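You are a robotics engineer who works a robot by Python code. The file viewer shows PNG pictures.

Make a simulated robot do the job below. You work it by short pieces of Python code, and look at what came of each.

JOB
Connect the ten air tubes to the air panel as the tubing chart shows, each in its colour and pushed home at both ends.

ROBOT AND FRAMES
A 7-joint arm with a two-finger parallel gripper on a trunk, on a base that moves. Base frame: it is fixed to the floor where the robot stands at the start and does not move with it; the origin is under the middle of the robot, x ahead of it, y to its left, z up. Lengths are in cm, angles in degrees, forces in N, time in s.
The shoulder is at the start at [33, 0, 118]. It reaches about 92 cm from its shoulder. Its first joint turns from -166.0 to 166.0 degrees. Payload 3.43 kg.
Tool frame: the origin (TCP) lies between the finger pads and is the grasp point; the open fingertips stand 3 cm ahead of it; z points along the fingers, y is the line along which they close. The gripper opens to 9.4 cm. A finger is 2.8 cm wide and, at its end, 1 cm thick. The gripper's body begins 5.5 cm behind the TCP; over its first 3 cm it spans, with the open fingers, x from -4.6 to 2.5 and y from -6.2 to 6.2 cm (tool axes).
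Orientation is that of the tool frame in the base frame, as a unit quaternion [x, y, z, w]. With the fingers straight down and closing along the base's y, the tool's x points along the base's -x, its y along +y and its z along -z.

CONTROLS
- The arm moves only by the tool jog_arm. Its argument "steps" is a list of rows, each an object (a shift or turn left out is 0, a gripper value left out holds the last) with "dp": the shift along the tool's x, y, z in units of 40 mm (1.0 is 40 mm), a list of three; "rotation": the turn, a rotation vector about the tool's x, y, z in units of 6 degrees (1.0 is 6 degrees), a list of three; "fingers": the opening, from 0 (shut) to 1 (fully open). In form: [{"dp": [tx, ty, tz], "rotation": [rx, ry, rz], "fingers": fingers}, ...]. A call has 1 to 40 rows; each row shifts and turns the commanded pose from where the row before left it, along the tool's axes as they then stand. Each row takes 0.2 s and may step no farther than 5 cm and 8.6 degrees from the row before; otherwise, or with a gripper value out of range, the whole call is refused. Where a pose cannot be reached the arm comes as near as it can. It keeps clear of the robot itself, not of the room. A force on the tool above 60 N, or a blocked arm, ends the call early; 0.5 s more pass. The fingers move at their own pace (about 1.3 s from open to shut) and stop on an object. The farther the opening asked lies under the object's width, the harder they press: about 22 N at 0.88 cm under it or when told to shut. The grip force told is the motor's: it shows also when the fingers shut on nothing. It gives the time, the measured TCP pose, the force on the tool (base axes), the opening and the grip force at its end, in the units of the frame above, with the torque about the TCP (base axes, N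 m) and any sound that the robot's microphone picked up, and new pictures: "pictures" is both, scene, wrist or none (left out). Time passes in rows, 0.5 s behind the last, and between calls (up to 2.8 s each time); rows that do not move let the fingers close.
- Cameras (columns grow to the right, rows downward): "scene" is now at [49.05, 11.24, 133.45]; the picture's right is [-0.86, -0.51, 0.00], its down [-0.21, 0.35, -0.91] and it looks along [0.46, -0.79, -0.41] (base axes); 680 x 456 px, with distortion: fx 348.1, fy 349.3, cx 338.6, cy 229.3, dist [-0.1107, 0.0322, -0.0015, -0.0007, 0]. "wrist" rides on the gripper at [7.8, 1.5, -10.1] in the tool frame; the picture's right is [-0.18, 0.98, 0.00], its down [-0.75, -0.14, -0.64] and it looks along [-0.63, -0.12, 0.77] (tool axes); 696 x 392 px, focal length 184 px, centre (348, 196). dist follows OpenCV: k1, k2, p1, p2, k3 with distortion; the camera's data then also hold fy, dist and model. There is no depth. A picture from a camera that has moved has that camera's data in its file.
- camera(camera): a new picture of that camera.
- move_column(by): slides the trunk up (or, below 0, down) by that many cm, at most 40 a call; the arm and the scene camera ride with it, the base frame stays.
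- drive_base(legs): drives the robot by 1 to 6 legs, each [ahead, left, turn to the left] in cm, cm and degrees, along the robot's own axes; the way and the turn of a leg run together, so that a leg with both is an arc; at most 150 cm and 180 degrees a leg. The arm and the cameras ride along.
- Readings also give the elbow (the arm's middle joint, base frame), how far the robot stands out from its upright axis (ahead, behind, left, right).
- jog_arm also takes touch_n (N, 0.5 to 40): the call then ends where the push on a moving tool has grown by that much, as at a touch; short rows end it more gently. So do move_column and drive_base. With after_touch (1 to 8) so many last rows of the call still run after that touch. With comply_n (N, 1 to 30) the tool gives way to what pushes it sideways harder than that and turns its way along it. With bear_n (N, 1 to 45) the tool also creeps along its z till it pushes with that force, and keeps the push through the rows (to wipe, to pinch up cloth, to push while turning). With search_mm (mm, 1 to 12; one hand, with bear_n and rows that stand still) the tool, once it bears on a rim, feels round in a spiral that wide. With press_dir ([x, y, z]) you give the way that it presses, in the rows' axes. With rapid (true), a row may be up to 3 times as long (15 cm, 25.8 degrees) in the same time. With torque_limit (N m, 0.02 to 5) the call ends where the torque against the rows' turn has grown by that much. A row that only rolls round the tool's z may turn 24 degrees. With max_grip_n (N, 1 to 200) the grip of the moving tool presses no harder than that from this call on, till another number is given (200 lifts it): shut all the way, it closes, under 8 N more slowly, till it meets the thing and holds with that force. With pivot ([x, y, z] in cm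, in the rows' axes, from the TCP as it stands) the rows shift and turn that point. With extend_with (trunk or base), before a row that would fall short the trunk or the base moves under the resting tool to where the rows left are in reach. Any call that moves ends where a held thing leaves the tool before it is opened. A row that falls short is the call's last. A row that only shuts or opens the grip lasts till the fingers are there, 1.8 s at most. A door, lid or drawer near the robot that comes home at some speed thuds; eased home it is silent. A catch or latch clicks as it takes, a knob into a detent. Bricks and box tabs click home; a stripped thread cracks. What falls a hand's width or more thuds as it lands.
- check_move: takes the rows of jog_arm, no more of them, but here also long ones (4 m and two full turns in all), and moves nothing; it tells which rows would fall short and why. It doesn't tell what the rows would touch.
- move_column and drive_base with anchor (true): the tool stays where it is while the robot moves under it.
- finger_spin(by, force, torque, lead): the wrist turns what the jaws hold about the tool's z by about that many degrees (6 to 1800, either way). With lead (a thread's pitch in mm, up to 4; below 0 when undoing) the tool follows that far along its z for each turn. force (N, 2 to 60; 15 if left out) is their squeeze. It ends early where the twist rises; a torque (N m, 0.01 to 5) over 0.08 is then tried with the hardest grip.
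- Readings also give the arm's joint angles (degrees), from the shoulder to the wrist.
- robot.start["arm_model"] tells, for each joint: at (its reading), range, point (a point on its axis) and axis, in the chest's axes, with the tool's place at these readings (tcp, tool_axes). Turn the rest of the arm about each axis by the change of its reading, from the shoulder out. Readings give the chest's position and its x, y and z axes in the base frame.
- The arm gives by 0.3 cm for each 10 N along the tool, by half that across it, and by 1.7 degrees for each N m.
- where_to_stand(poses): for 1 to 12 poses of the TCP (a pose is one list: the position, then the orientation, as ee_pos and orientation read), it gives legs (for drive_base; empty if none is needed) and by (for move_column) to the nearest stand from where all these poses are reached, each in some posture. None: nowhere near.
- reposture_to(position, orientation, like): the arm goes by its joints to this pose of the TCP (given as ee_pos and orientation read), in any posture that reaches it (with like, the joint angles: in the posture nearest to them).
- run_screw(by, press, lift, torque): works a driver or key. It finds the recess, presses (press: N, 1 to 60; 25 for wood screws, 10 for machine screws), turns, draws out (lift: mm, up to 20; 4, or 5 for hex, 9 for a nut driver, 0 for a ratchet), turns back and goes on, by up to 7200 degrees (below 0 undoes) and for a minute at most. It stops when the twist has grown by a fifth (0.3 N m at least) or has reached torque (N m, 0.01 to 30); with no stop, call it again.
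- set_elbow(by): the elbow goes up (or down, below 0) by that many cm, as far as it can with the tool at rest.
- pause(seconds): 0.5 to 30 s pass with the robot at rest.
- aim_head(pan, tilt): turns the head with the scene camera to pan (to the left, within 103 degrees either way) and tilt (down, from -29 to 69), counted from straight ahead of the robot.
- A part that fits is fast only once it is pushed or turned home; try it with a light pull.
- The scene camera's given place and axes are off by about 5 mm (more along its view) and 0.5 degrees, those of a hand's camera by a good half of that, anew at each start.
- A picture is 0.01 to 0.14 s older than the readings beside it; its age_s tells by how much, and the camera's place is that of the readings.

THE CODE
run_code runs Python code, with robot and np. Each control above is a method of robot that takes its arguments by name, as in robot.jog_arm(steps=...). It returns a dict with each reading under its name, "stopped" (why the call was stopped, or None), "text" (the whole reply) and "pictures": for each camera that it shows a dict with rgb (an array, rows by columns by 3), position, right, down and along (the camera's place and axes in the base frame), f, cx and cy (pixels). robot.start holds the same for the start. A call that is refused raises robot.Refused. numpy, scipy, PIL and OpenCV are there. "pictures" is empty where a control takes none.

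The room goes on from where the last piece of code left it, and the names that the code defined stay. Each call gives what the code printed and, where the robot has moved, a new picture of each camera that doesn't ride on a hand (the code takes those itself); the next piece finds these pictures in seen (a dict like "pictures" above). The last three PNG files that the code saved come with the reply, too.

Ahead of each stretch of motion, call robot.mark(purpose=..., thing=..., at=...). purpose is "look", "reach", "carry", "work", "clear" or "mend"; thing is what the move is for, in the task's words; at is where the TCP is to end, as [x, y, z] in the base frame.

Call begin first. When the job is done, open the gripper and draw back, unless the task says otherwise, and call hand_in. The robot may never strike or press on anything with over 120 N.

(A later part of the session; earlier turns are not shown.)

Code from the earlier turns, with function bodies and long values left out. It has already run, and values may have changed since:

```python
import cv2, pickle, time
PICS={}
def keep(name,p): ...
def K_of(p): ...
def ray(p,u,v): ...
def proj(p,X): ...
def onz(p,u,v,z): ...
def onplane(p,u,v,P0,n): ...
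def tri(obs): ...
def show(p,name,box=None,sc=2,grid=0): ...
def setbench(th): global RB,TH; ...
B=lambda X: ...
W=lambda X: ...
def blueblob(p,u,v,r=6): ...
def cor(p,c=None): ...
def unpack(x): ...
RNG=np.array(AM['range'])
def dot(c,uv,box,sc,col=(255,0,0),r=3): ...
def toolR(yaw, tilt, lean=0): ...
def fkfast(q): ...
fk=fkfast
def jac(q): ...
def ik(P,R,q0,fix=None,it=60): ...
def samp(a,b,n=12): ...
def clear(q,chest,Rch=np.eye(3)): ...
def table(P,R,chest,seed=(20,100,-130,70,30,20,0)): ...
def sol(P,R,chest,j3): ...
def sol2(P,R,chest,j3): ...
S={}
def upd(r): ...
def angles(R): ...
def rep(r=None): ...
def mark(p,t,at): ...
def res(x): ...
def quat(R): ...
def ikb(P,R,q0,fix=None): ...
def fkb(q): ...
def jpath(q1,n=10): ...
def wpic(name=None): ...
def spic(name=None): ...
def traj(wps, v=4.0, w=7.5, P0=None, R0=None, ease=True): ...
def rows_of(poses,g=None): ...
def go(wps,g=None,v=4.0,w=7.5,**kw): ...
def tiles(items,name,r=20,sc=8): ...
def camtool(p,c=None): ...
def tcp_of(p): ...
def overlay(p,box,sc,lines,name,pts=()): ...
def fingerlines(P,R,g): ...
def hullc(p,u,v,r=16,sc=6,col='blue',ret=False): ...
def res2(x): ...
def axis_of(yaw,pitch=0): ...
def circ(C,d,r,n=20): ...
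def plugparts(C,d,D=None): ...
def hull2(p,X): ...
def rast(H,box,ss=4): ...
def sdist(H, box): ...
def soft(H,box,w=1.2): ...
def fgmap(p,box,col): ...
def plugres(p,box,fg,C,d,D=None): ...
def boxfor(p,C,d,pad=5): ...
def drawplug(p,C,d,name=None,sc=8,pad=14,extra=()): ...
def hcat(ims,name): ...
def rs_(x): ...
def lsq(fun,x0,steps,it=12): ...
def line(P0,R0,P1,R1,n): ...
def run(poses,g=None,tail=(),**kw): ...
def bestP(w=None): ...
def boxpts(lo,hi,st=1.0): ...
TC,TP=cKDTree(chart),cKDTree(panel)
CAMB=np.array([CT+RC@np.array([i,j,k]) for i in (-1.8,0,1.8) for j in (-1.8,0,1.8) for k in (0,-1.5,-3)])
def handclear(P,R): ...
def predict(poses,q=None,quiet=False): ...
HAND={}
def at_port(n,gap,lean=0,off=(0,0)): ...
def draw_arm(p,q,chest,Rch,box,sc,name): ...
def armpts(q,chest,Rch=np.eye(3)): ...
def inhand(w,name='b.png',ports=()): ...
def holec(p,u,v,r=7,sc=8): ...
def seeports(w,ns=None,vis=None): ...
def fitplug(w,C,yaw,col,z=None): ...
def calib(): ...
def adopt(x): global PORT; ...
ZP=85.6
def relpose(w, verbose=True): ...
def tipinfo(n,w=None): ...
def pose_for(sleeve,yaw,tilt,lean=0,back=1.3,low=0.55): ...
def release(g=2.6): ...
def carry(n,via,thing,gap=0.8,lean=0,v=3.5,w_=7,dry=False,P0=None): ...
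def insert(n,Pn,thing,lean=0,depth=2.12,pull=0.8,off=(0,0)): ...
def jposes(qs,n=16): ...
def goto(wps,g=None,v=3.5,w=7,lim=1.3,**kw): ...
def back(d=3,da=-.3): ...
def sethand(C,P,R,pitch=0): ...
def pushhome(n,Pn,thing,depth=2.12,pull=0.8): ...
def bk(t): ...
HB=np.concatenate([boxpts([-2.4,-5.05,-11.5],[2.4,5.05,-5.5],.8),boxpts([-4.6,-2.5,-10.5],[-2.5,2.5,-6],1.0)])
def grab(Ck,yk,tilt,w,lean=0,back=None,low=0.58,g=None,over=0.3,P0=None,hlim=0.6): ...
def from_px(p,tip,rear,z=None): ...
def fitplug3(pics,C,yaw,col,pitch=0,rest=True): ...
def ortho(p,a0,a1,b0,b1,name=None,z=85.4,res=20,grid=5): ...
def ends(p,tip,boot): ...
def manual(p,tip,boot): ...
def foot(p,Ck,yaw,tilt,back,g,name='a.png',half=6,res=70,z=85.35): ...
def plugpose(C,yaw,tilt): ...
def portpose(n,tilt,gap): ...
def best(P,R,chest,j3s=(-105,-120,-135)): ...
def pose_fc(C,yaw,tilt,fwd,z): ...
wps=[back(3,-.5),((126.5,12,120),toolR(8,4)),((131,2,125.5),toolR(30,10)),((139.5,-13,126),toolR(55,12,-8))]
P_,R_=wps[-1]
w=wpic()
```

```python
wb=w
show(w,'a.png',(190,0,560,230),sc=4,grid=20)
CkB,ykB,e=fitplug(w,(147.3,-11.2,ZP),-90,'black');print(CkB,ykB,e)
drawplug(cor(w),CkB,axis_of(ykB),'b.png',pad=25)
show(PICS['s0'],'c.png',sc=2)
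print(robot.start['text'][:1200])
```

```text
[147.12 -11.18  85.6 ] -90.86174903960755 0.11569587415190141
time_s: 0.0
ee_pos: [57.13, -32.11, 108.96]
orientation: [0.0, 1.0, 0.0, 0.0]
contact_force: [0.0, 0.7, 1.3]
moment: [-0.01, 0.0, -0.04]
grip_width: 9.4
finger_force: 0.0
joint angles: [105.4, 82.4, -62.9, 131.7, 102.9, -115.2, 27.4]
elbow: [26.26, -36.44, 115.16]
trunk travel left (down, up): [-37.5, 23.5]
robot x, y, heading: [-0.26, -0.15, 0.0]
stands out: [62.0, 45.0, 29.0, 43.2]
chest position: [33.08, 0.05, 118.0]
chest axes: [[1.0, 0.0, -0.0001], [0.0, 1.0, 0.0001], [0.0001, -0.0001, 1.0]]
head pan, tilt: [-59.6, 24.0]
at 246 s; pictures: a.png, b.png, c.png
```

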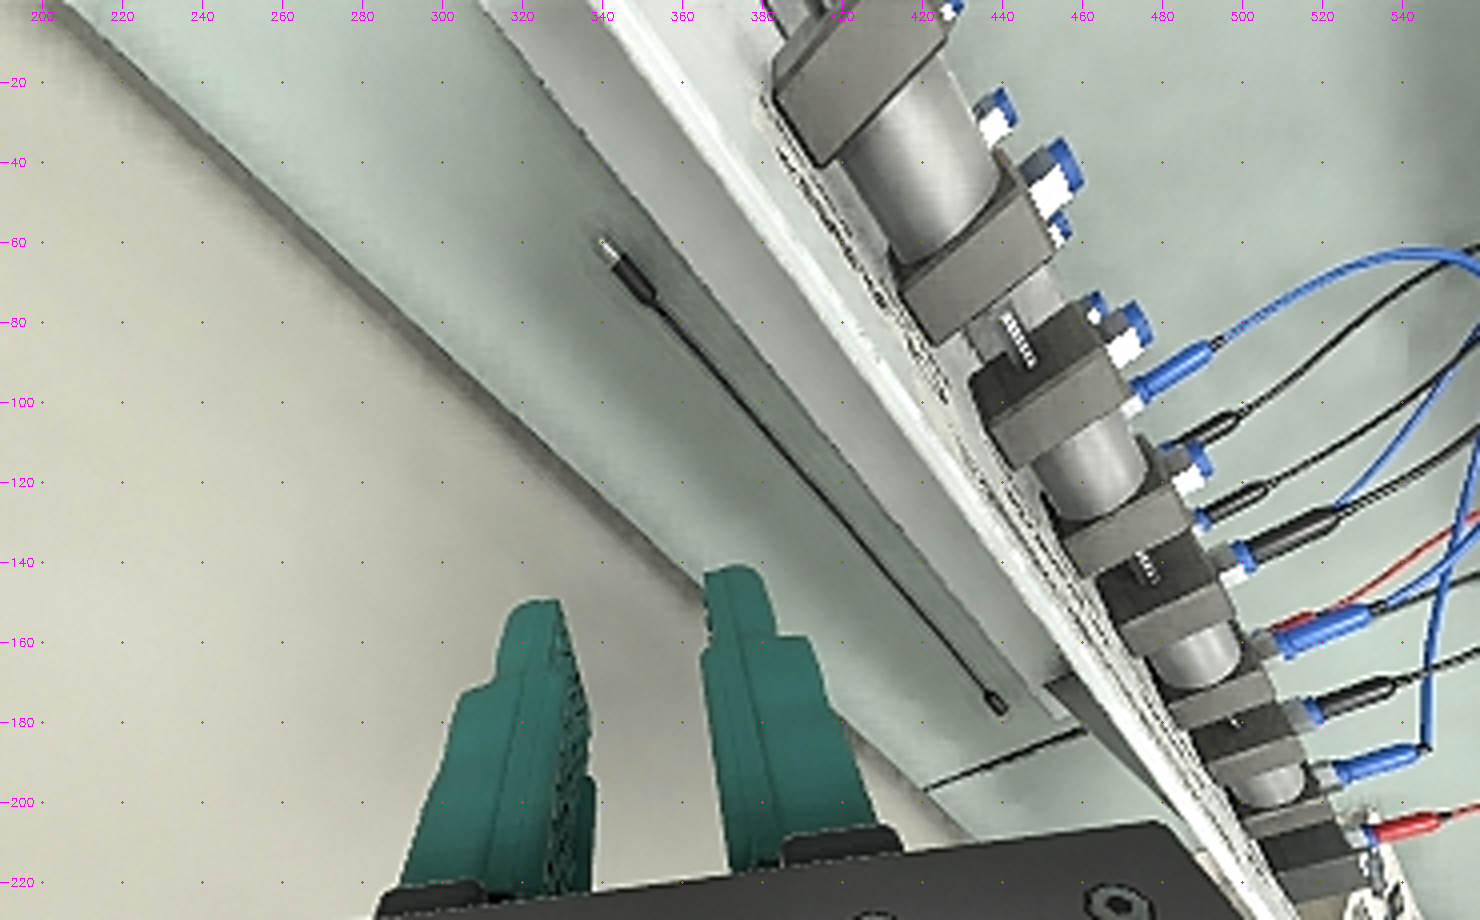

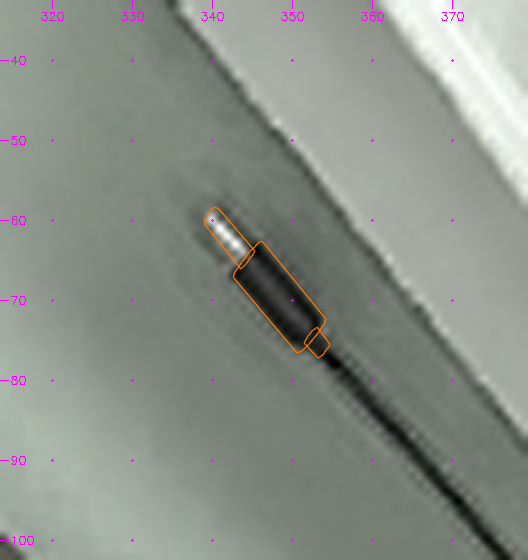

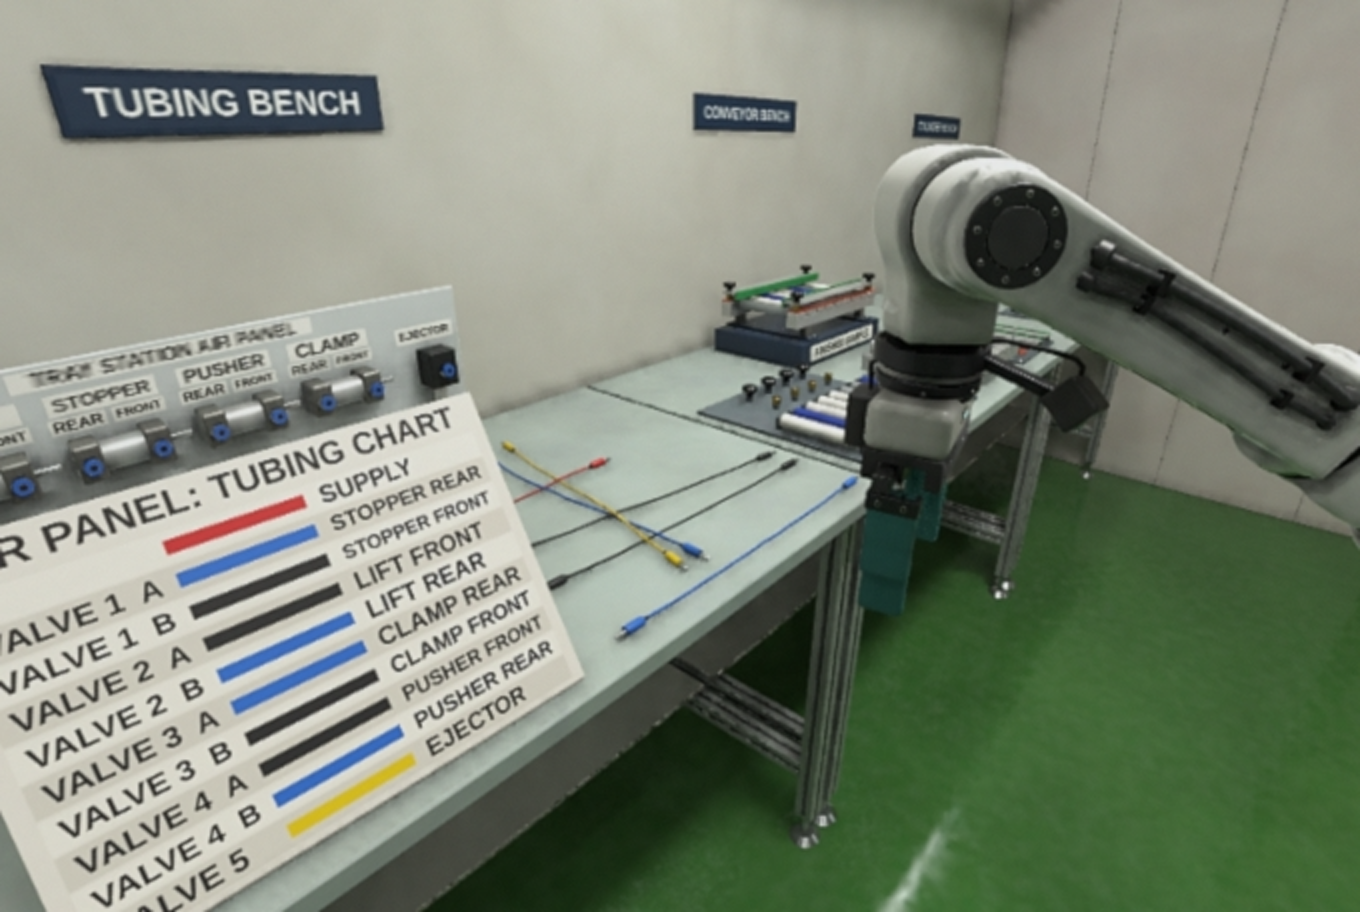

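```python
def ray(p,u,v):
    c=cor(p);d=c['along']+c['right']*(u-c['cx'])/c['f']+c['down']*(v-c['cy'])/c['f'];return B(c['position']),B(d)
def onp(p,u,v,ax,val):
    o,d=ray(p,u,v);return o+d*(val-o[ax])/d[ax]
for uv in [(450,170),(465,186),(478,197),(457,167)]: print(uv,onp(wb,*uv,1,35.),onp(wb,*uv,2,85.6))
print('foot',onp(wb,310,0,2,85.5),onp(wb,455,180,2,85.5),'back',onp(wb,203,0,2,85),onp(wb,365,150,2,85))
print('top',onp(wb,337,0,2,116.2),onp(wb,345,0,2,116.2),onp(wb,490,215,2,116.2))
ws=[k for k,p in PICS.items() if 'dist' not in p]
print(ws[-12:])
show(PICS['w1'],'a.png');show(PICS['w2'],'b.png');show(PICS[ws[-8]],'c.png')
```

```text
(450, 170) [143.37  35.    85.22] [143.28  34.58  85.6 ]
(465, 186) [140.71  35.    93.93] [142.61  46.13  85.6 ]
(478, 197) [138.57  35.    99.21] [141.31  55.89  85.6 ]
(457, 167) [141.06  35.    85.25] [141.    34.62  85.6 ]
foot [144.21 -24.11  85.5 ] [144.05  40.76  85.5 ] back [159.57 -39.5   85.  ] [160.09   9.15  85.  ]
top [134.87 -19.71 116.2 ] [134.48 -19.32 116.2 ] [135.31  15.16 116.2 ]
['w69', 'w70', 'w71', 'w72', 'w73', 'w75', 'w76', 'w77', 'w78', 'w79', 'w80', 'w81']
at 246 s; pictures: a.png, b.png, c.png
```

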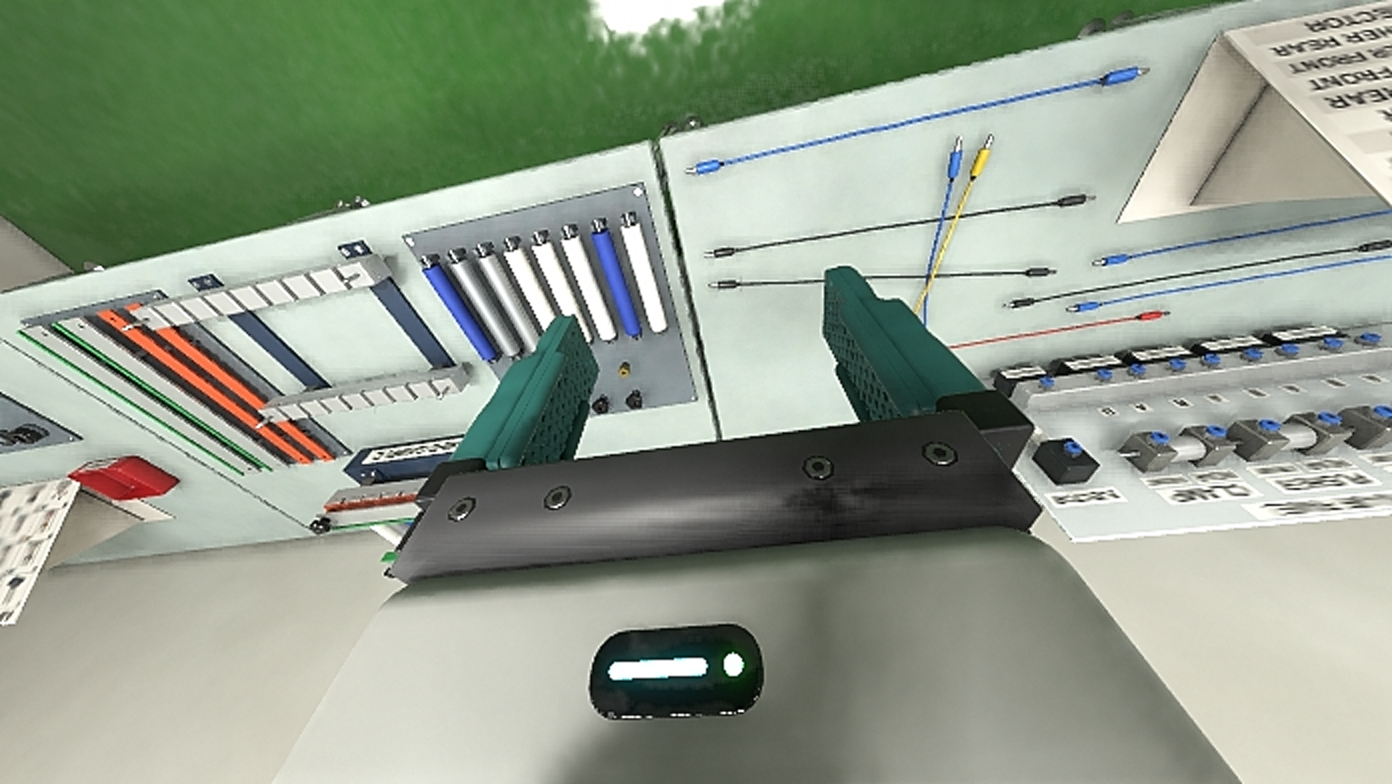

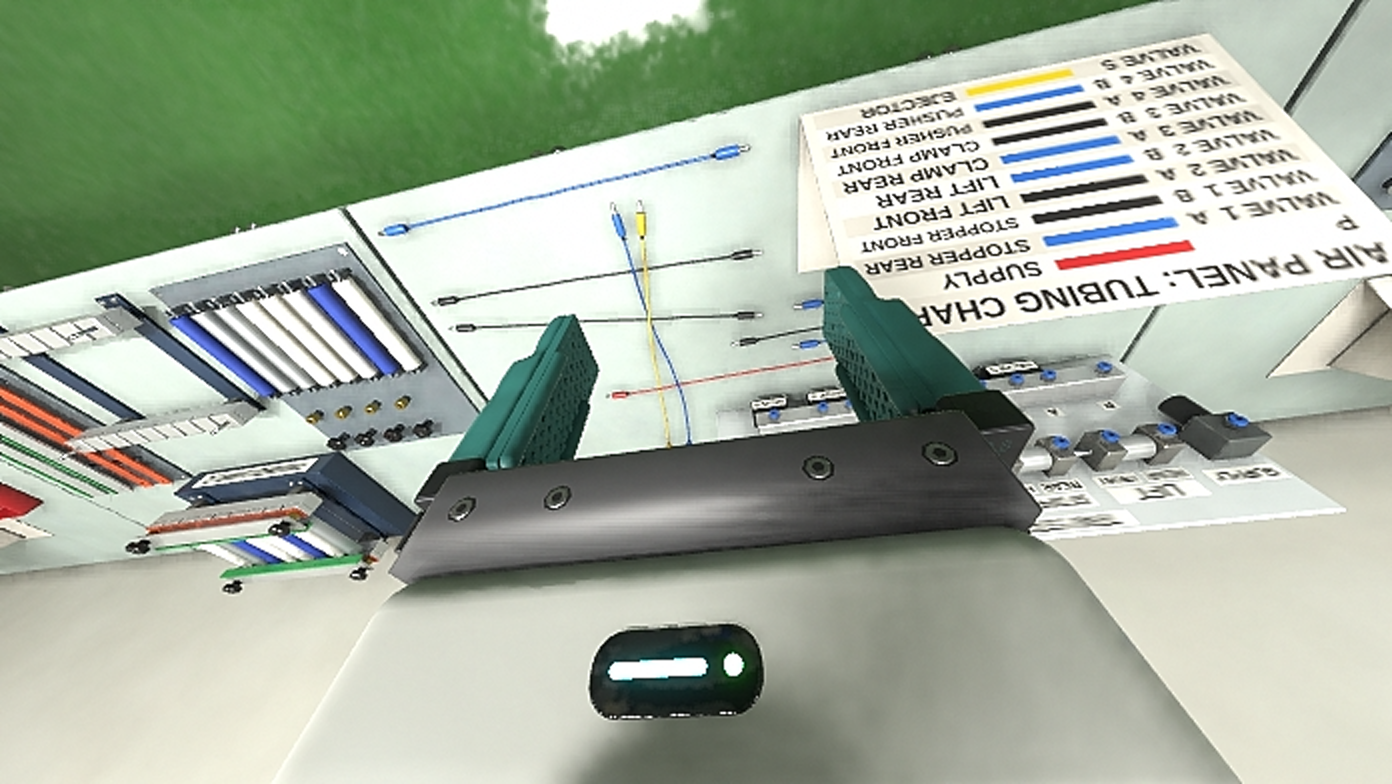

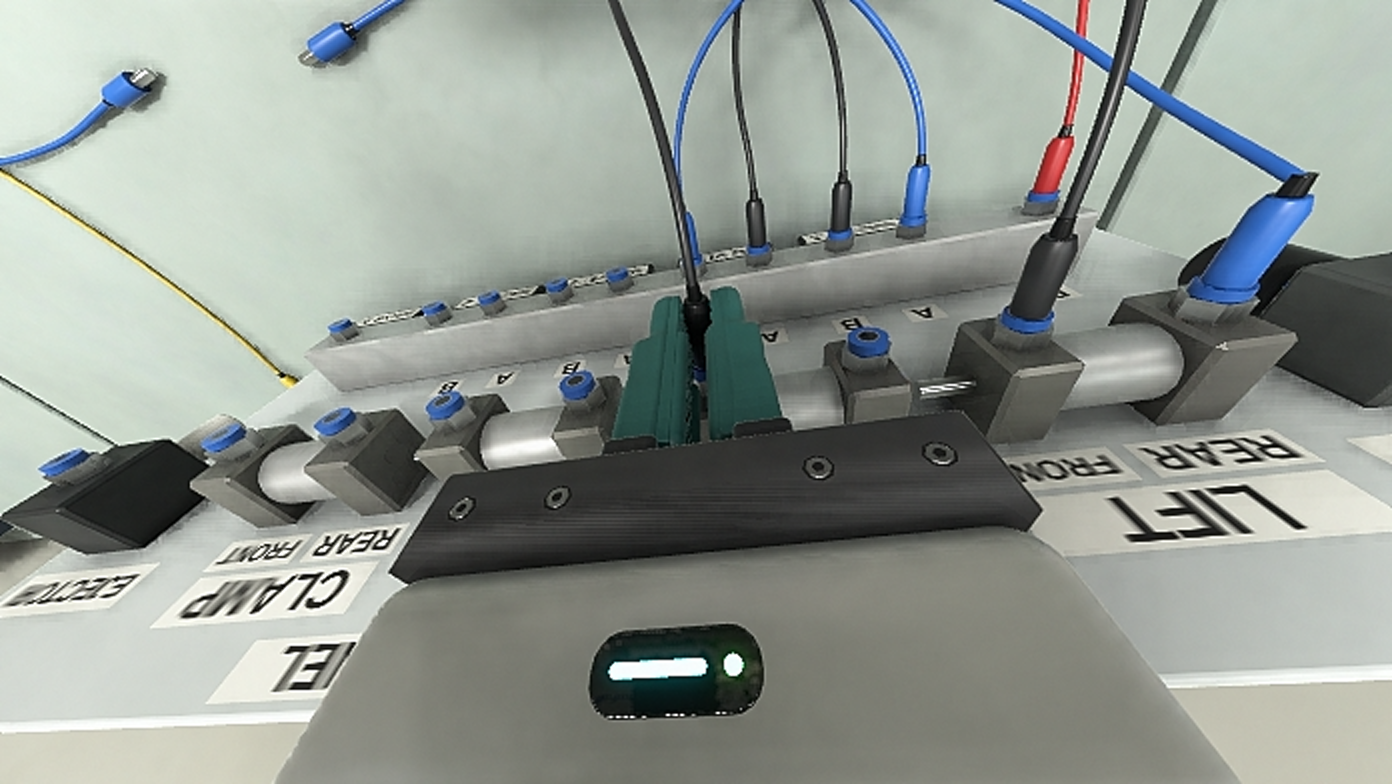

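```python
p=PICS['w75'];show(p,'a.png',(0,120,200,392),sc=4,grid=20)
for uv in [(73,187),(85,198),(105,205),(130,204)]:
    print(uv,[onp(p,*uv,2,z).round(1).tolist() for z in (10,20,30,40)])
for k,p in PICS.items():
    if 'dist' not in p and 'R' in p:
        y=angles(p['R'])
        if abs(y[0])>70: print(k,p['P'].round(0),np.round(y))
s=PICS['s2']
show(PICS['s1'],'b.png',sc=2)
```

```text
(73, 187) [[-57.1, -36.7, 10.0], [-38.7, -33.8, 20.0], [-20.4, -30.8, 30.0], [-2.1, -27.9, 40.0]]
(85, 198) [[-52.3, -43.5, 10.0], [-34.4, -39.8, 20.0], [-16.6, -36.1, 30.0], [1.2, -32.5, 40.0]]
(105, 205) [[-40.6, -47.6, 10.0], [-24.1, -43.5, 20.0], [-7.5, -39.4, 30.0], [9.1, -35.3, 40.0]]
(130, 204) [[-23.6, -46.5, 10.0], [-8.8, -42.5, 20.0], [5.9, -38.5, 30.0], [20.7, -34.5, 40.0]]
w8 [121.  27. 120.] [90. 20.  0.]
w9 [121.  31. 103.] [90. 20. -0.]
w11 [121.  33.  91.] [90. 20.  0.]
w12 [121.  34.  88.] [90. 20.  0.]
w13 [121.  34.  88.] [90. 20.  0.]
w19 [119.  23.  92.] [90. 20.  0.]
w20 [119.  24.  88.] [90. 20.  0.]
w23 [115.  34.  92.] [90. 20. 11.]
w24 [115.  35.  88.] [91. 20. 11.]
w29 [113. -23.  92.] [83. 20.  0.]
w30 [114. -22.  89.] [81. 19.  0.]
w31 [114. -22.  88.] [81. 20. -0.]
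w34 [123.  -2.  92.] [ 91.  20. -13.]
w35 [125.  -2.  89.] [ 91.  20. -14.]
w36 [124.  -2.  89.] [ 91.  20. -10.]
w37 [123.  -2.  92.] [91. 20.  0.]
w38 [124.  -1.  88.] [90. 20.  0.]
w42 [123.  -8.  92.] [-70.   1.   0.]
w47 [121. -13. 100.] [-85.   6.  -0.]
w49 [122. -16.  91.] [-89.   5.   0.]
w51 [122. -15.  88.] [-91.   5.   0.]
w65 [117. -24.  92.] [-101.    5.   -0.]
w66 [117. -24.  88.] [-100.    9.    0.]
w69 [117. -18.  92.] [-99.  -0.  -0.]
w70 [116. -18.  88.] [-104.   -0.   -0.]
w75 [114. -12.  91.] [-80. -23.  -0.]
w76 [118. -11.  89.] [-78. -12.   0.]
w77 [118. -12.  89.] [-78. -12.   0.]
at 246 s; pictures: a.png, b.png
```

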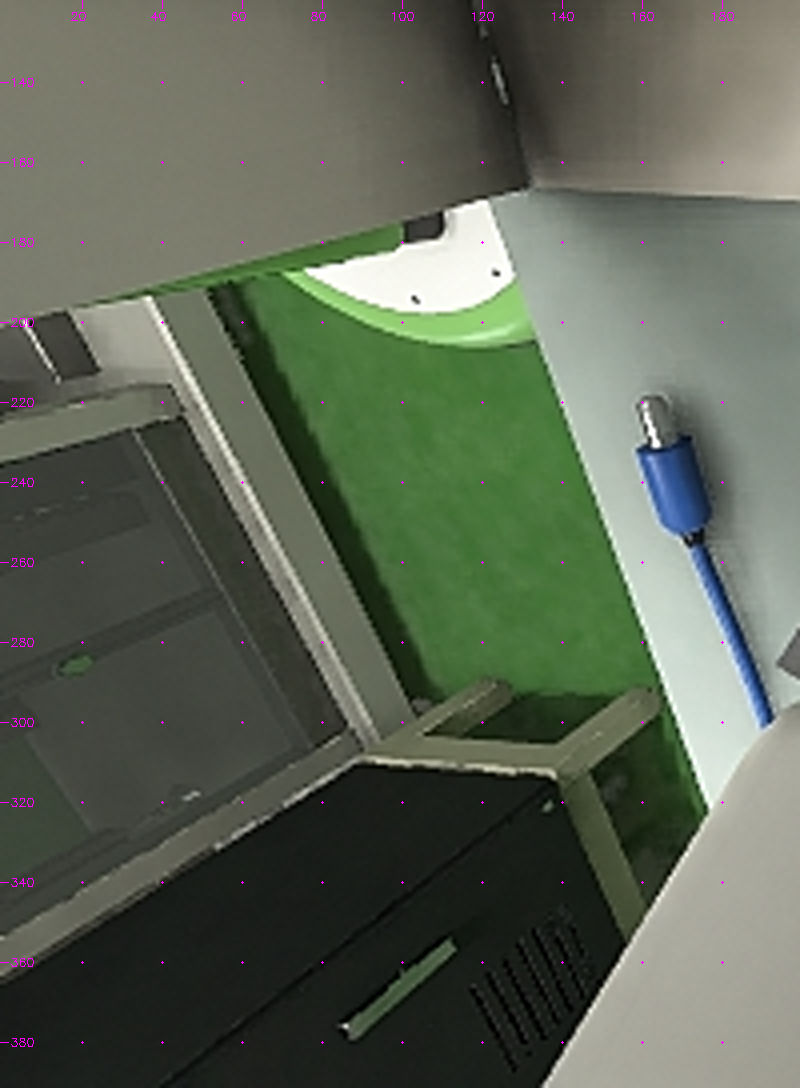

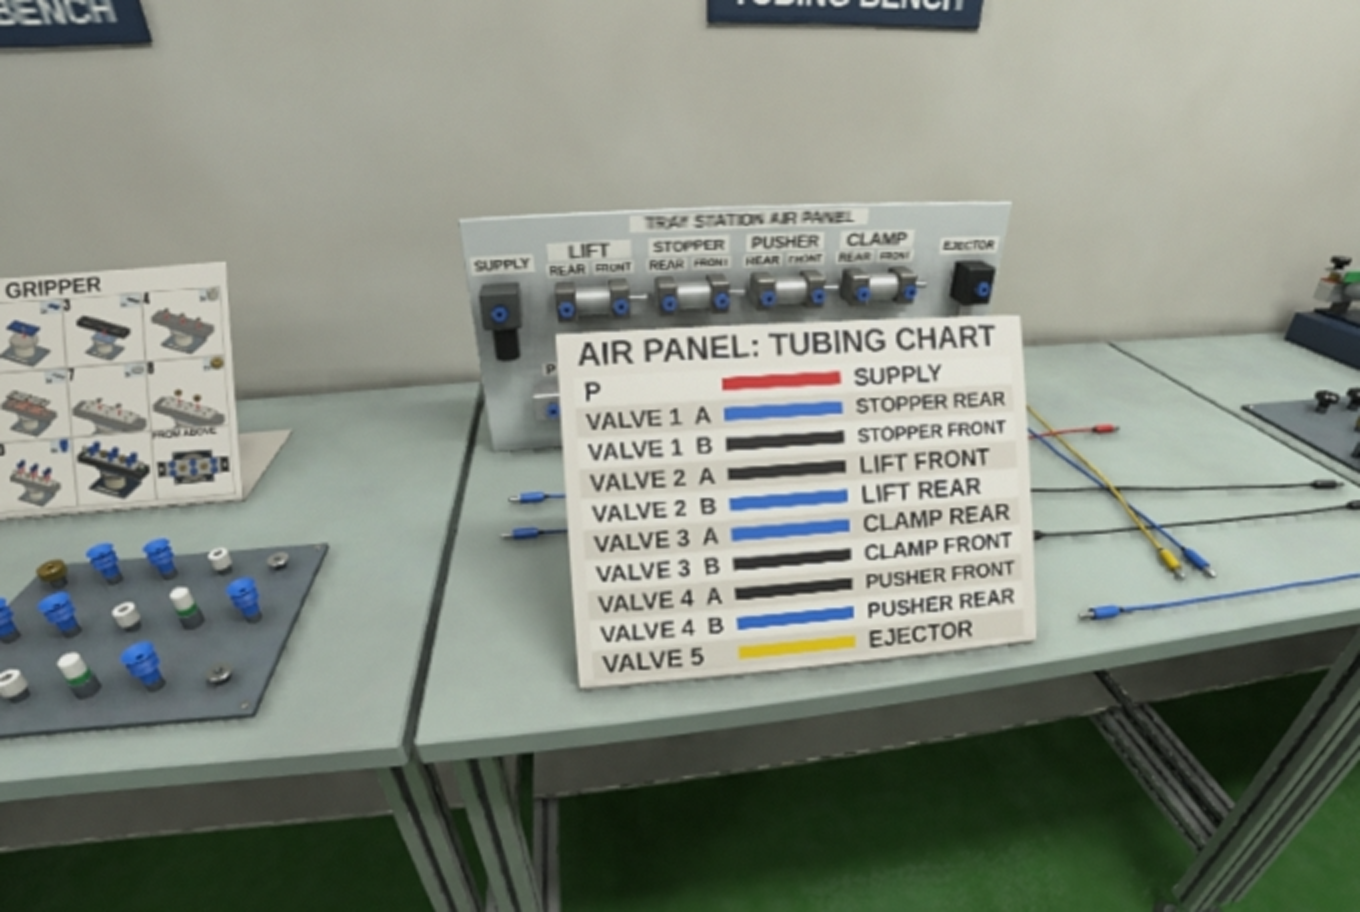

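```python
rayb=ray
def onp(p,u,v,ax,val):
    o,d=rayb(p,u,v);return o+d*(val-o[ax])/d[ax]
def ray(p,u,v):
    x=(u-p['cx'])/p['f'];y=(v-p['cy'])/p.get('fy',p['f'])
    if 'dist' in p:
        x,y=cv2.undistortPoints(np.array([[[x,y]]],float),np.eye(3),np.array(p['dist'],float))[0,0]
    r=np.array(p['along'])+np.array(p['right'])*x+np.array(p['down'])*y
    return np.array(p['position']),r/np.linalg.norm(r)
print(B(onz(cor(wb),346,69,85.6)))
from scipy.spatial import cKDTree
def boxpts(a,b,z,d=0.7):
    g=[np.linspace(x0,x1,max(2,int((x1-x0)/d)+1)) for x0,x1 in (a,b,z)]
    return np.stack(np.meshgrid(*g,indexing='ij'),-1).reshape(-1,3)
print(TP.data.min(0),TP.data.max(0),len(TP.data))
pl=boxpts((134.2,135.3),(-29.8,40.3),(85,116.3));ft=boxpts((135,144.3),(-29.8,40.3),(85.4,85.5))
gus=np.vstack([boxpts((135,143.5),(b-.6,b+.6),(85,110)) for b in (35.3,-24.8)]);gus=gus[gus[:,0]<=143.8-(gus[:,2]-85)*0.34]
wall=boxpts((160,160.01),(-80,50),(85,175),1.2)
TP0=TP;TP=cKDTree(np.vstack([TP0.data,pl,gus,wall]))
print(HB.min(0),HB.max(0),CAMB.min(0),CAMB.max(0))
p,R,pts,ax=fk(S['q']);print([np.linalg.norm(pts[i+1]-pts[i]).round(1) for i in range(6)],np.linalg.norm(p-pts[5]),pts[0],pts[1])
import time;t0=time.time()
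res=[]
for tilt in (20,10,0,-15,-30,-45):
  for lean in (0,-8):
    P_,R_=pose_for(CkB,ykB,tilt,lean,bk(max(tilt,0)),.58) if tilt>=0 else (CkB-toolR(ykB,tilt,lean)@[0,0,2.2],toolR(ykB,tilt,lean))
    hc=handclear(P_,R_)
    row=[]
    for a in (85,92,100):
      for b in (-15,-35):
        ch=np.array([a,b,140.]);bst=(-9,0)
        for j3 in (-110,-130,-146):
            q=sol(P_,R_,ch,j3)
            if q is not None: bst=max(bst,(round(min(clear(q,ch)),1),j3))
        row.append(bst)
    print(tilt,lean,np.round(hc,1),[(float(x),y) for x,y in row],'%.0f'%(time.time()-t0))
```

```text
[147.42 -11.67  85.6 ]
[129.1 -29.7  85. ] [135.2  40.2 116. ] 6682
[ -4.6   -5.05 -11.5 ] [ 2.4   5.05 -5.5 ] [  6.11  -0.55 -13.6 ] [11.38  3.85 -8.98]
[np.float64(10.0), np.float64(11.1), np.float64(26.2), np.float64(11.2), np.float64(23.3), np.float64(7.0)] 20.500002139697582 [-0.01  0.01 10.03] [-0.01  0.01  0.03]
20 0 [35.   6.8  7.7] [(-0.7, -110), (-9.0, 0), (-0.6, -146), (-0.8, -130), (-4.3, -110), (-9.0, 0)] 2
20 -8 [36.2  5.9  6.9] [(-9.0, 0), (-9.0, 0), (0.2, -146), (-9.0, 0), (3.9, -146), (2.3, -146)] 3
10 0 [35.2  6.8  8.2] [(-0.7, -146), (-9.0, 0), (-0.6, -146), (-0.8, -130), (-0.5, -130), (-9.0, 0)] 4
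10 -8 [36.4  5.9  7.4] [(-9.0, 0), (-9.0, 0), (1.2, -146), (-9.0, 0), (3.9, -146), (3.4, -146)] 6
0 0 [35.4  6.7  8.5] [(-0.7, -110), (-9.0, 0), (-0.6, -146), (-0.7, -130), (-0.7, -130), (-2.7, -110)] 7
0 -8 [36.7  5.9  7.7] [(-9.0, 0), (-9.0, 0), (2.0, -146), (-0.1, -146), (3.9, -146), (3.9, -146)] 9
-15 0 [35.8  6.7  7.3] [(-0.5, -146), (-9.0, 0), (0.8, -146), (-0.2, -146), (0.5, -146), (-0.7, -110)] 10
-15 -8 [37.   6.   6.6] [(-9.0, 0), (-9.0, 0), (3.5, -146), (2.0, -146), (4.6, -146), (4.4, -146)] 11
-30 0 [36.2  4.6  5.4] [(-9.0, 0), (-9.0, 0), (-0.5, -130), (-0.5, -130), (4.8, -146), (0.3, -130)] 13
-30 -8 [37.4  5.6  5. ] [(-9.0, 0), (-9.0, 0), (0.5, -130), (0.8, -130), (6.2, -146), (3.0, -130)] 14
-45 0 [36.5  2.1  3.1] [(-9.0, 0), (-9.0, 0), (-1.6, -110), (-0.7, -110), (0.7, -130), (3.4, -130)] 16
-45 -8 [37.6  3.   2.8] [(-9.0, 0), (-9.0, 0), (-3.8, -110), (-0.4, -110), (0.7, -130), (4.6, -130)] 18
at 246 s; pictures: none, as the robot has not moved
```

```python
t0=time.time();res=[]
def sol2(P,R,ch,j3):
    for seed in ((40,70,j3,70,110,-40,110),(60,60,j3,80,150,-50,90),(20,90,j3,90,70,-45,60),(40,80,j3,60,140,-30,60)):
        q,ok=ik(P-ch,R,seed,(2,j3),it=40)
        if ok and q[5]<0: return q
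for tilt in (-35,-45,-55):
  for dy,lean in ((0,0),(0,-6),(-8,0),(8,-6)):
    P_,R_=pose_fc(CkB,ykB+dy,tilt,0.5,85.1)
    R_=toolR(ykB+dy,tilt,lean);P_=CkB+axis_of(ykB)*.5-[0,0,.5]-R_@[-1.4,0,3]
    hc=handclear(P_,R_);row=[]
    for a,b,z in ((90,-45,138),(97,-35,138),(97,-45,138),(97,-55,138),(97,-45,128)):
        ch=np.array([a,b,z*1.]);s_=[]
        for j3 in (-85,-105,-125):
            q=sol2(P_,R_,ch,j3);s_.append(' -- ' if q is None else '%4.1f'%min(clear(q,ch)))
        row.append('/'.join(s_))
    print(tilt,dy,lean,np.round(hc[1:],1),' | '.join(row))
print(time.time()-t0)
```

```text
-35 0 0 [4.  5.6] -0.7/-0.7/-0.6 | -0.7/-0.7/-0.0 | -0.6/-0.4/ 0.5 | -0.8/-0.2/ 0.2 | -0.6/ 0.1/ 0.2
-35 0 -6 [4.8 5.3] -0.7/-1.2/-1.4 | -0.6/-0.1/ 1.6 | -0.4/ 1.1/ 2.0 |  0.3/ 1.0/ 1.2 |  0.7/ 2.0/ 2.6
-35 -8 0 [3.6 5.6] -0.7/-0.8/-0.6 | -0.7/-0.7/-0.7 | -0.8/-0.7/ --  | -0.7/ -- / --  | -0.8/ -- / -- 
-35 8 -6 [5.5 5.3]  -- / -- / --  | -0.7/ 1.0/ 3.4 |  0.6/ 2.1/ 3.4 |  0.7/ 1.1/ 0.8 |  1.9/ 3.2/ 3.6
-45 0 0 [2.3 4.2] -0.8/-0.6/ --  | -0.7/-0.4/ 1.9 | -0.7/ 0.3/ 2.3 | -0.1/ 0.7/ 2.3 | -0.3/-0.1/ 0.5
-45 0 -6 [3.2 3.9] -0.5/-0.6/ --  | -0.7/ 1.1/ 3.6 |  0.6/ 2.2/ 4.1 |  1.5/ 2.5/ --  |  1.3/ 2.2/ 4.2
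-45 -8 0 [2.1 4.2] -0.7/-0.9/-0.6 | -0.7/-0.7/-0.7 | -0.8/-0.8/ --  | -0.8/-0.8/ --  | -0.8/ -- / -- 
-45 8 -6 [4.2 3.9]  -- / -- / --  |  0.5/ 2.7/ 4.1 |  2.2/ 3.8/ 4.6 |  2.8/ 3.2/ --  |  3.0/ 4.4/ 4.8
-55 0 0 [1.2 2.6]  0.8/ 1.4/ --  | -0.2/ 1.8/ --  |  0.9/ 2.5/ --  |  1.7/ 2.6/ --  |  0.8/ 0.9/ -- 
-55 0 -6 [1.9 2.4]  -- / -- / --  |  1.0/ 3.3/ --  |  2.4/ 3.6/ --  |  3.4/ 3.6/ --  |  2.2/ 3.2/ -- 
-55 -8 0 [0.6 2.6] -0.4/ 0.5/ --  | -0.7/-0.5/ --  | -0.8/-0.8/ --  | -0.7/-0.7/ --  | -0.8/-0.7/ 0.5
-55 8 -6 [3.1 2.4]  -- / -- / --  |  2.7/ 4.7/ --  |  4.3/ 5.0/ --  |  4.8/ 4.2/ --  |  4.5/ 4.6/ -- 
6.076938152313232
at 246 s; pictures: none, as the robot has not moved
```

```python
Ck,yk,e=fitplug(PICS['w73'],(112.7,-28.2,ZP),97,'blue');print(Ck,yk,e)
Pg,Rg=pose_for(Ck,yk,20,0,bk(20),.58)
wps=[((127,-22,121),toolR(72,16,-3)),((116,-28.5,103),toolR(yk-5,20)),(Pg+[0,0,3.4],Rg)]
o=predict(traj(wps,3.8,7))
s=spic();ortho(s,85,145,-75,5,'c.png',res=14)
```

```text
[113.04 -28.13  85.6 ] 98.56110439654447 0.31292222826976307
  pred n 15 ok True q_end [  68.   71. -110.   94.   89.  -65.  -74.] arm [15.47 12.44] [14 10] hand [16.46  8.77 11.07] [10  6 14] 
     qmin [  32.   71. -110.   72.   89.  -77.  -74.] qmax [ 69. 100. -90. 103. 101. -65. -18.] maxstep [6. 3. 3. 8. 2. 2. 5.]
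at 246 s; pictures: c.png
```

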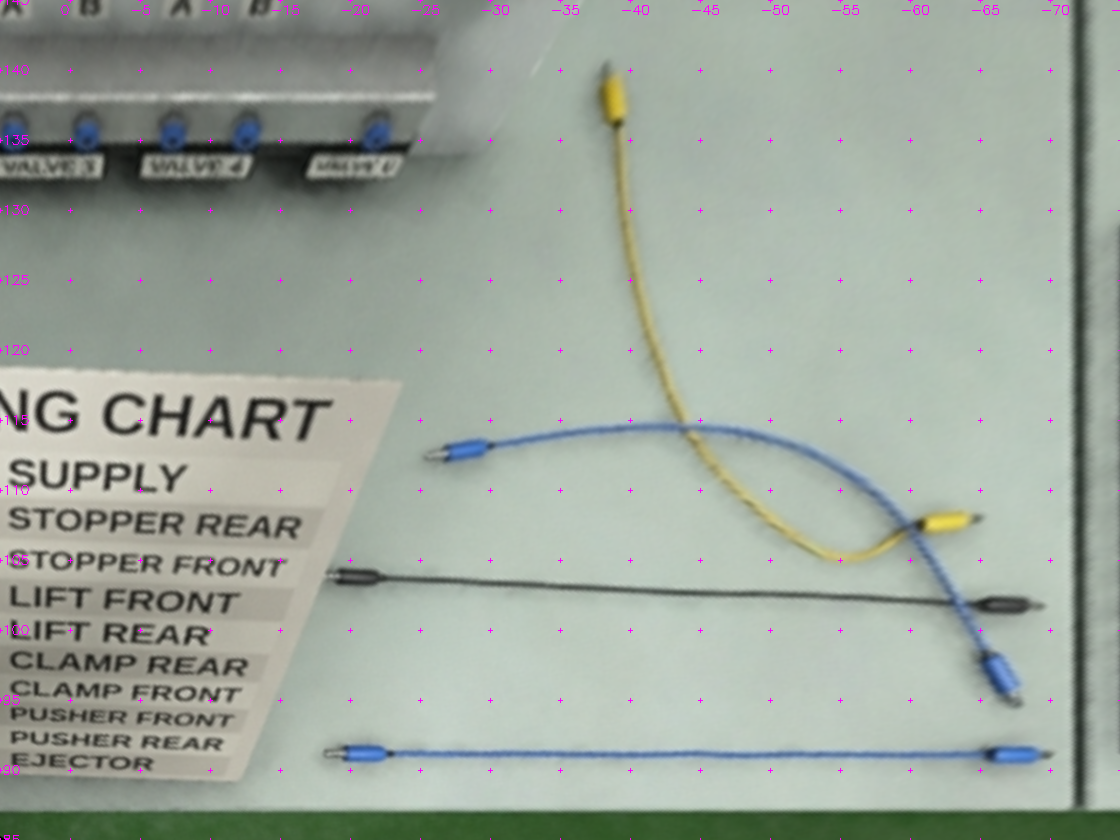

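```python
show(PICS['w71'],'a.png',(0,70,60,120),sc=12)
show(s,'b.png',(430,170,610,240),sc=7)
print([k for k in PICS if k in('w65','w66','w69','w70','w67','w68')])
ortho(PICS['w69'],90,135,-72,-25,'c.png',res=20)
```

```text
['w65', 'w66', 'w67', 'w68', 'w69', 'w70']
at 246 s; pictures: a.png, b.png, c.png
```

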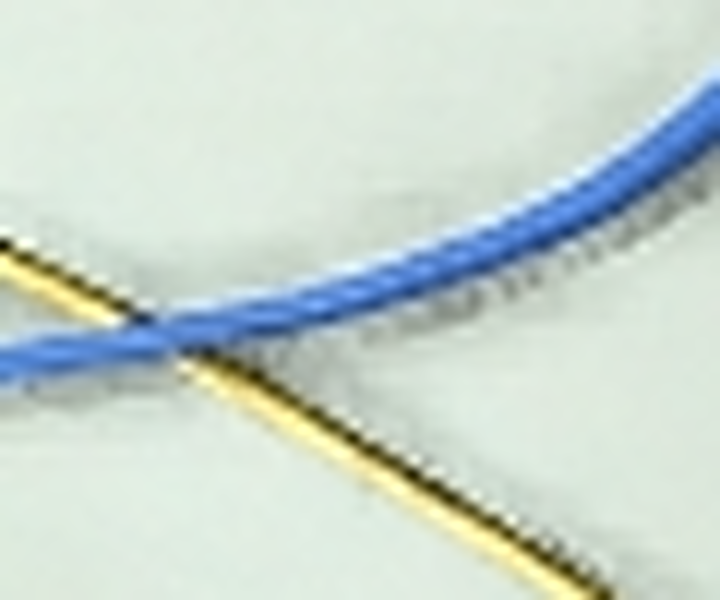

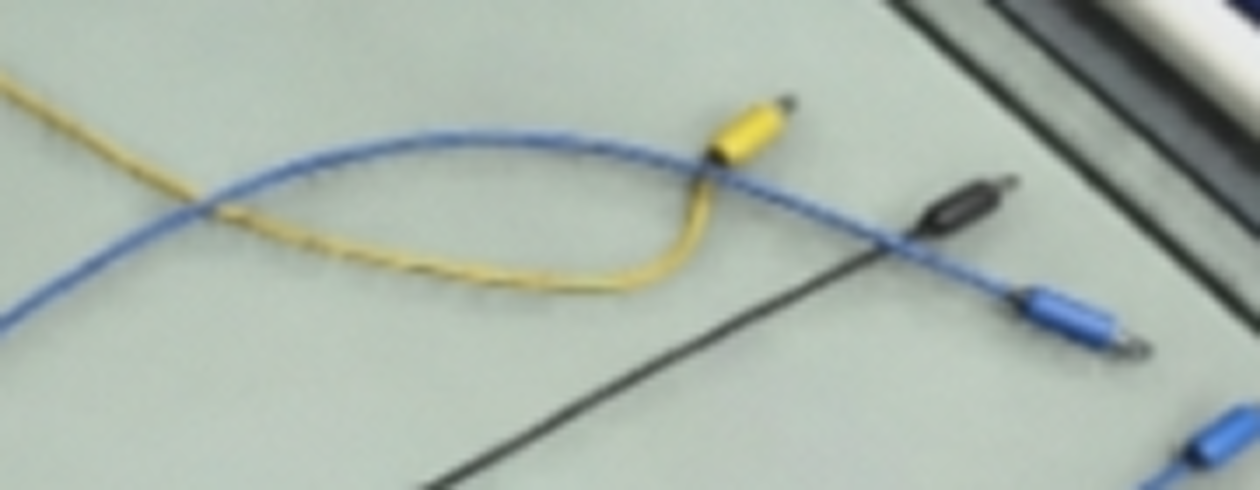

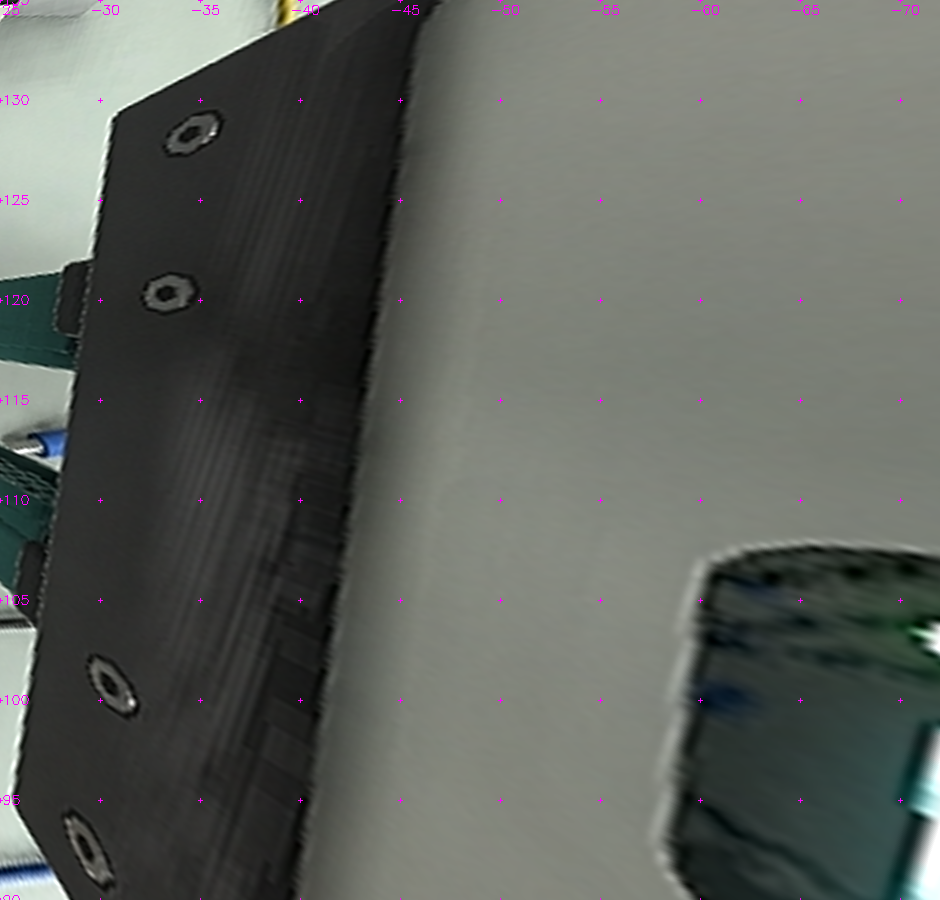

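```python
mark('reach','blue tube for VALVE 4 B',Pg)
goto(wps,v=3.8,w=7)
w=wpic();show(w,'a.png')
Ck,yk,e=fitplug(w,Ck,yk,'blue');print(Ck,yk,e)
drawplug(cor(w),Ck,axis_of(yk),'b.png',pad=25)
```

```text
pred n 15 ok True q_end [  68.   71. -110.   94.   89.  -65.  -74.] arm [15.47 12.44] [14 10] hand [16.46  8.77 11.07] [10  6 14] 
     qmin [  32.   71. -110.   72.   89.  -77.  -74.] qmax [ 69. 100. -90. 103. 101. -65. -18.] maxstep [6. 3. 3. 8. 2. 2. 5.]
t 249.2 P [112.99 -29.46  91.99] ytl [98.47 19.45  0.18] F [-0.28  0.35 -0.2 ] M [ 0.03 -0.04 -0.01] g 2.62 0.1 
   q [  68.3   71.5 -110.7   94.9   88.5  -65.4  -73. ] chest [ 67.59 -13.25 137.68] clr 15.3 14.0 stopped: None ["joints allow a turn about the tool's z of: [250.0, -100.0]"]
   rows 15 err [-0.23 -0.17  0.27] 0.58 deg
[113.04 -28.    85.6 ] 99.2329696319312 0.15980192006766253
at 249 s; pictures: scene, a.png, b.png
```

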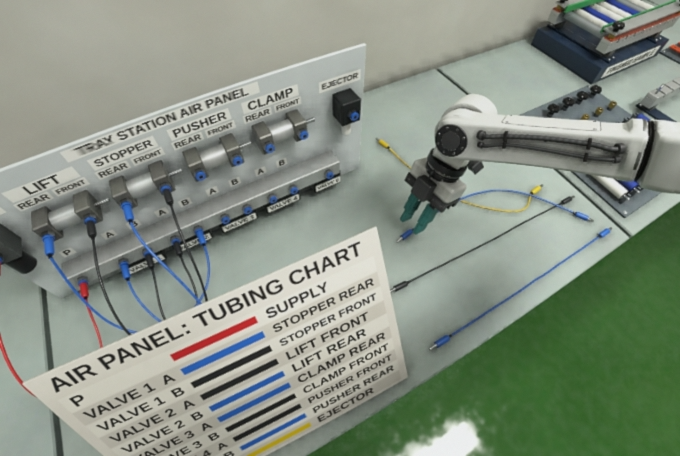

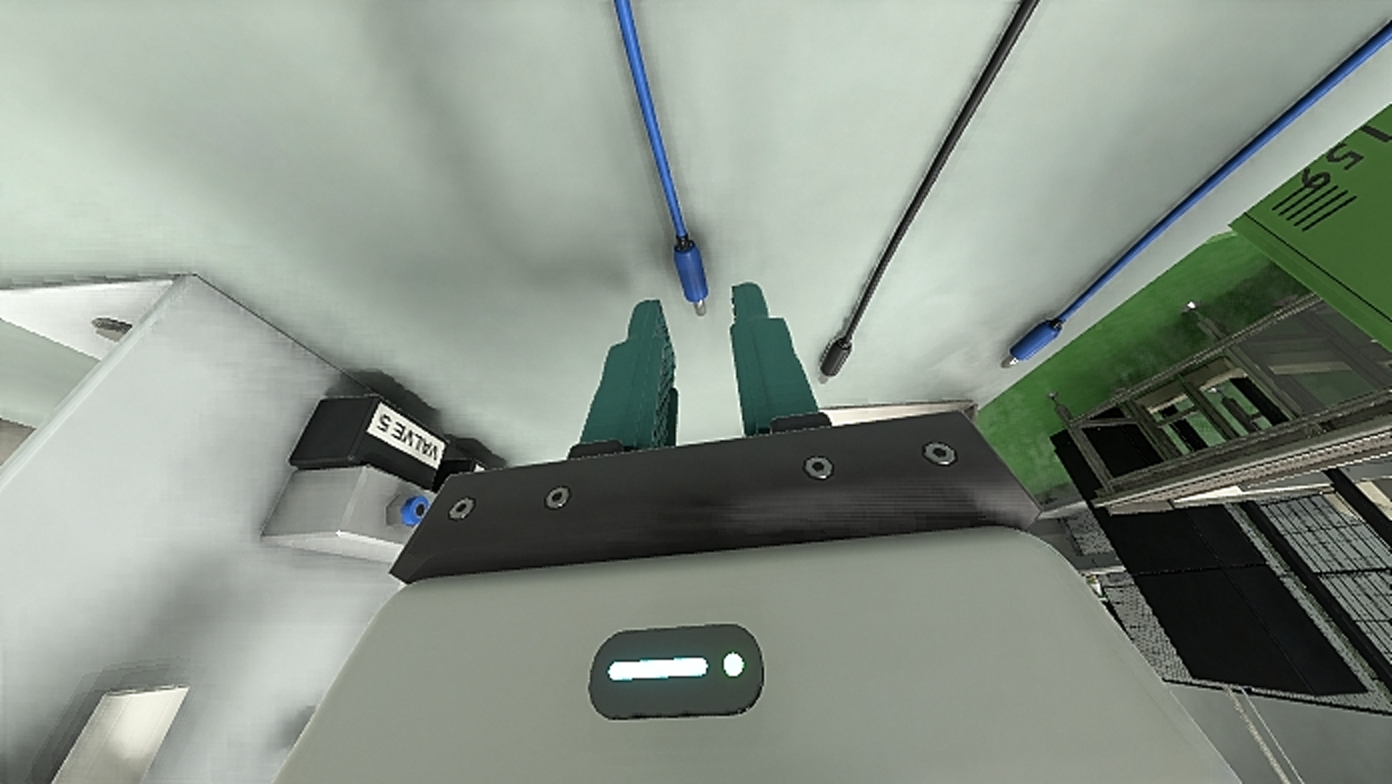

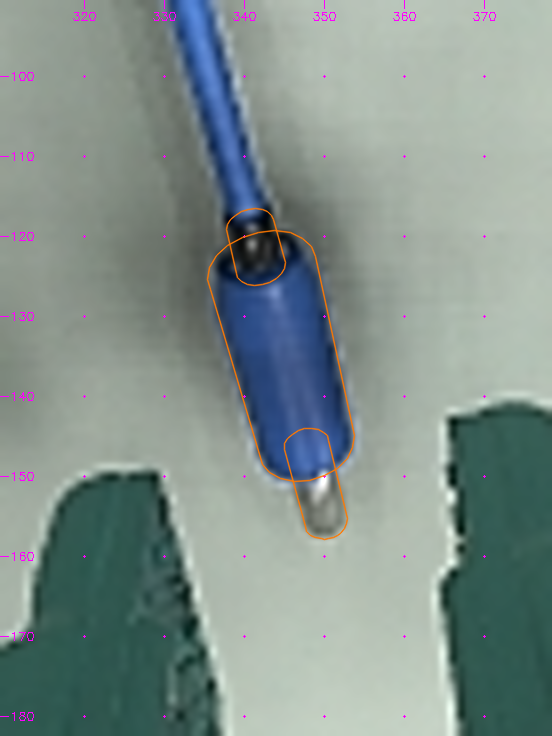

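```python
wcol=w
w,P0=grab(Ck,yk,20,w)
t=HAND['tilt']
via=[(P0+[0,-.6,5],S['R']),((109.5,-41,113),toolR(97,t)),((104,-53,130),toolR(92,t)),((108,-53,135),toolR(88,t)),((115,-47,133),toolR(82,t)),((118.5,-33,116),toolR(66,t)),((121.5,-19,103),toolR(34,t)),((123.4,-11.6,98.2),toolR(6,t))]
o=carry('4B',via,'',dry=True)
print([round(float(x[2][0]),1) for x in o])
for uv in [(615,112),(650,142),(695,178)]:
    print(uv,[onp(wcol,*uv,1,b).round(1).tolist() for b in (-5,0,5)])
```

```text
pred n 12 ok True q_end [  66.   68. -112.   89.   88.  -63.  -77.] arm [15.3  13.87] [0 3] hand [18.81 12.33  7.37] [ 0  0 11] 
     qmin [  66.   68. -112.   89.   88.  -65.  -77.] qmax [  68.   71. -111.   94.   88.  -63.  -74.] maxstep [0. 1. 0. 1. 0. 0. 1.]
t 253.1 P [113.3  -29.18  88.31] ytl [99.36 20.53  0.13] F [-1.57 -0.33  1.8 ] M [ 0.03 -0.04  0.  ] g 1.01 21.8 
   q [  66.    67.6 -110.9   88.4   88.   -64.2  -77.6] chest [ 67.59 -13.24 137.68] clr 15.8 13.9 stopped: None ['mean force: [0.1, 0.18, 1.44]', "joints allow a turn about the tool's z of: [250.0, -90.0]", 'a touch in row 12; it went on from row 13']
   grasp P [113.36 -29.15  88.33] aim [113.23 -29.16  88.32]
   hand [-0.15  0.    2.97] tilt 20.5
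  pred n 37 ok True q_end [  43.   73. -115.  101.   46.  -63.   74.] arm [2.18 5.47] [36 36] hand [5.71 3.21 9.69] [33 35  0] 
     qmin [  43.   69. -116.   73.   46. -103.  -90.] qmax [ 89. 105. -80. 111. 124. -47.  74.] maxstep [ 5.  3.  4.  7.  9.  6. 14.]
  pred n 1 ok True q_end [  40.   73. -114.   96.   49.  -61.   71.] arm [3.78 3.27] [0 0] hand [ 8.65  1.26 15.04] [0 0 0] 
     qmin [  40.   73. -114.   96.   49.  -61.   71.] qmax [  40.   73. -114.   96.   49.  -61.   71.] maxstep 
[15.8, 16.5, 18.2, 20.6, 23.2, 25.3, 27.6, 30.1, 32.7, 35.6, 38.5, 38.6, 38.6, 38.6, 38.6, 38.6, 38.6, 38.5, 38.3, 38.3, 38.2, 38.1, 36.8, 33.7, 30.6, 27.6, 24.5, 21.5, 18.6, 15.0, 11.4, 8.2, 6.0, 4.4, 3.5, 2.9, 2.2]
(615, 112) [[35.1, -5.0, 56.6], [23.8, 0.0, 50.5], [12.6, 5.0, 44.4]]
(650, 142) [[36.1, -5.0, 68.7], [25.0, 0.0, 64.3], [13.9, 5.0, 59.9]]
(695, 178) [[36.4, -5.0, 79.9], [25.3, 0.0, 77.1], [14.3, 5.0, 74.4]]
at 253 s; pictures: scene, b.png
```

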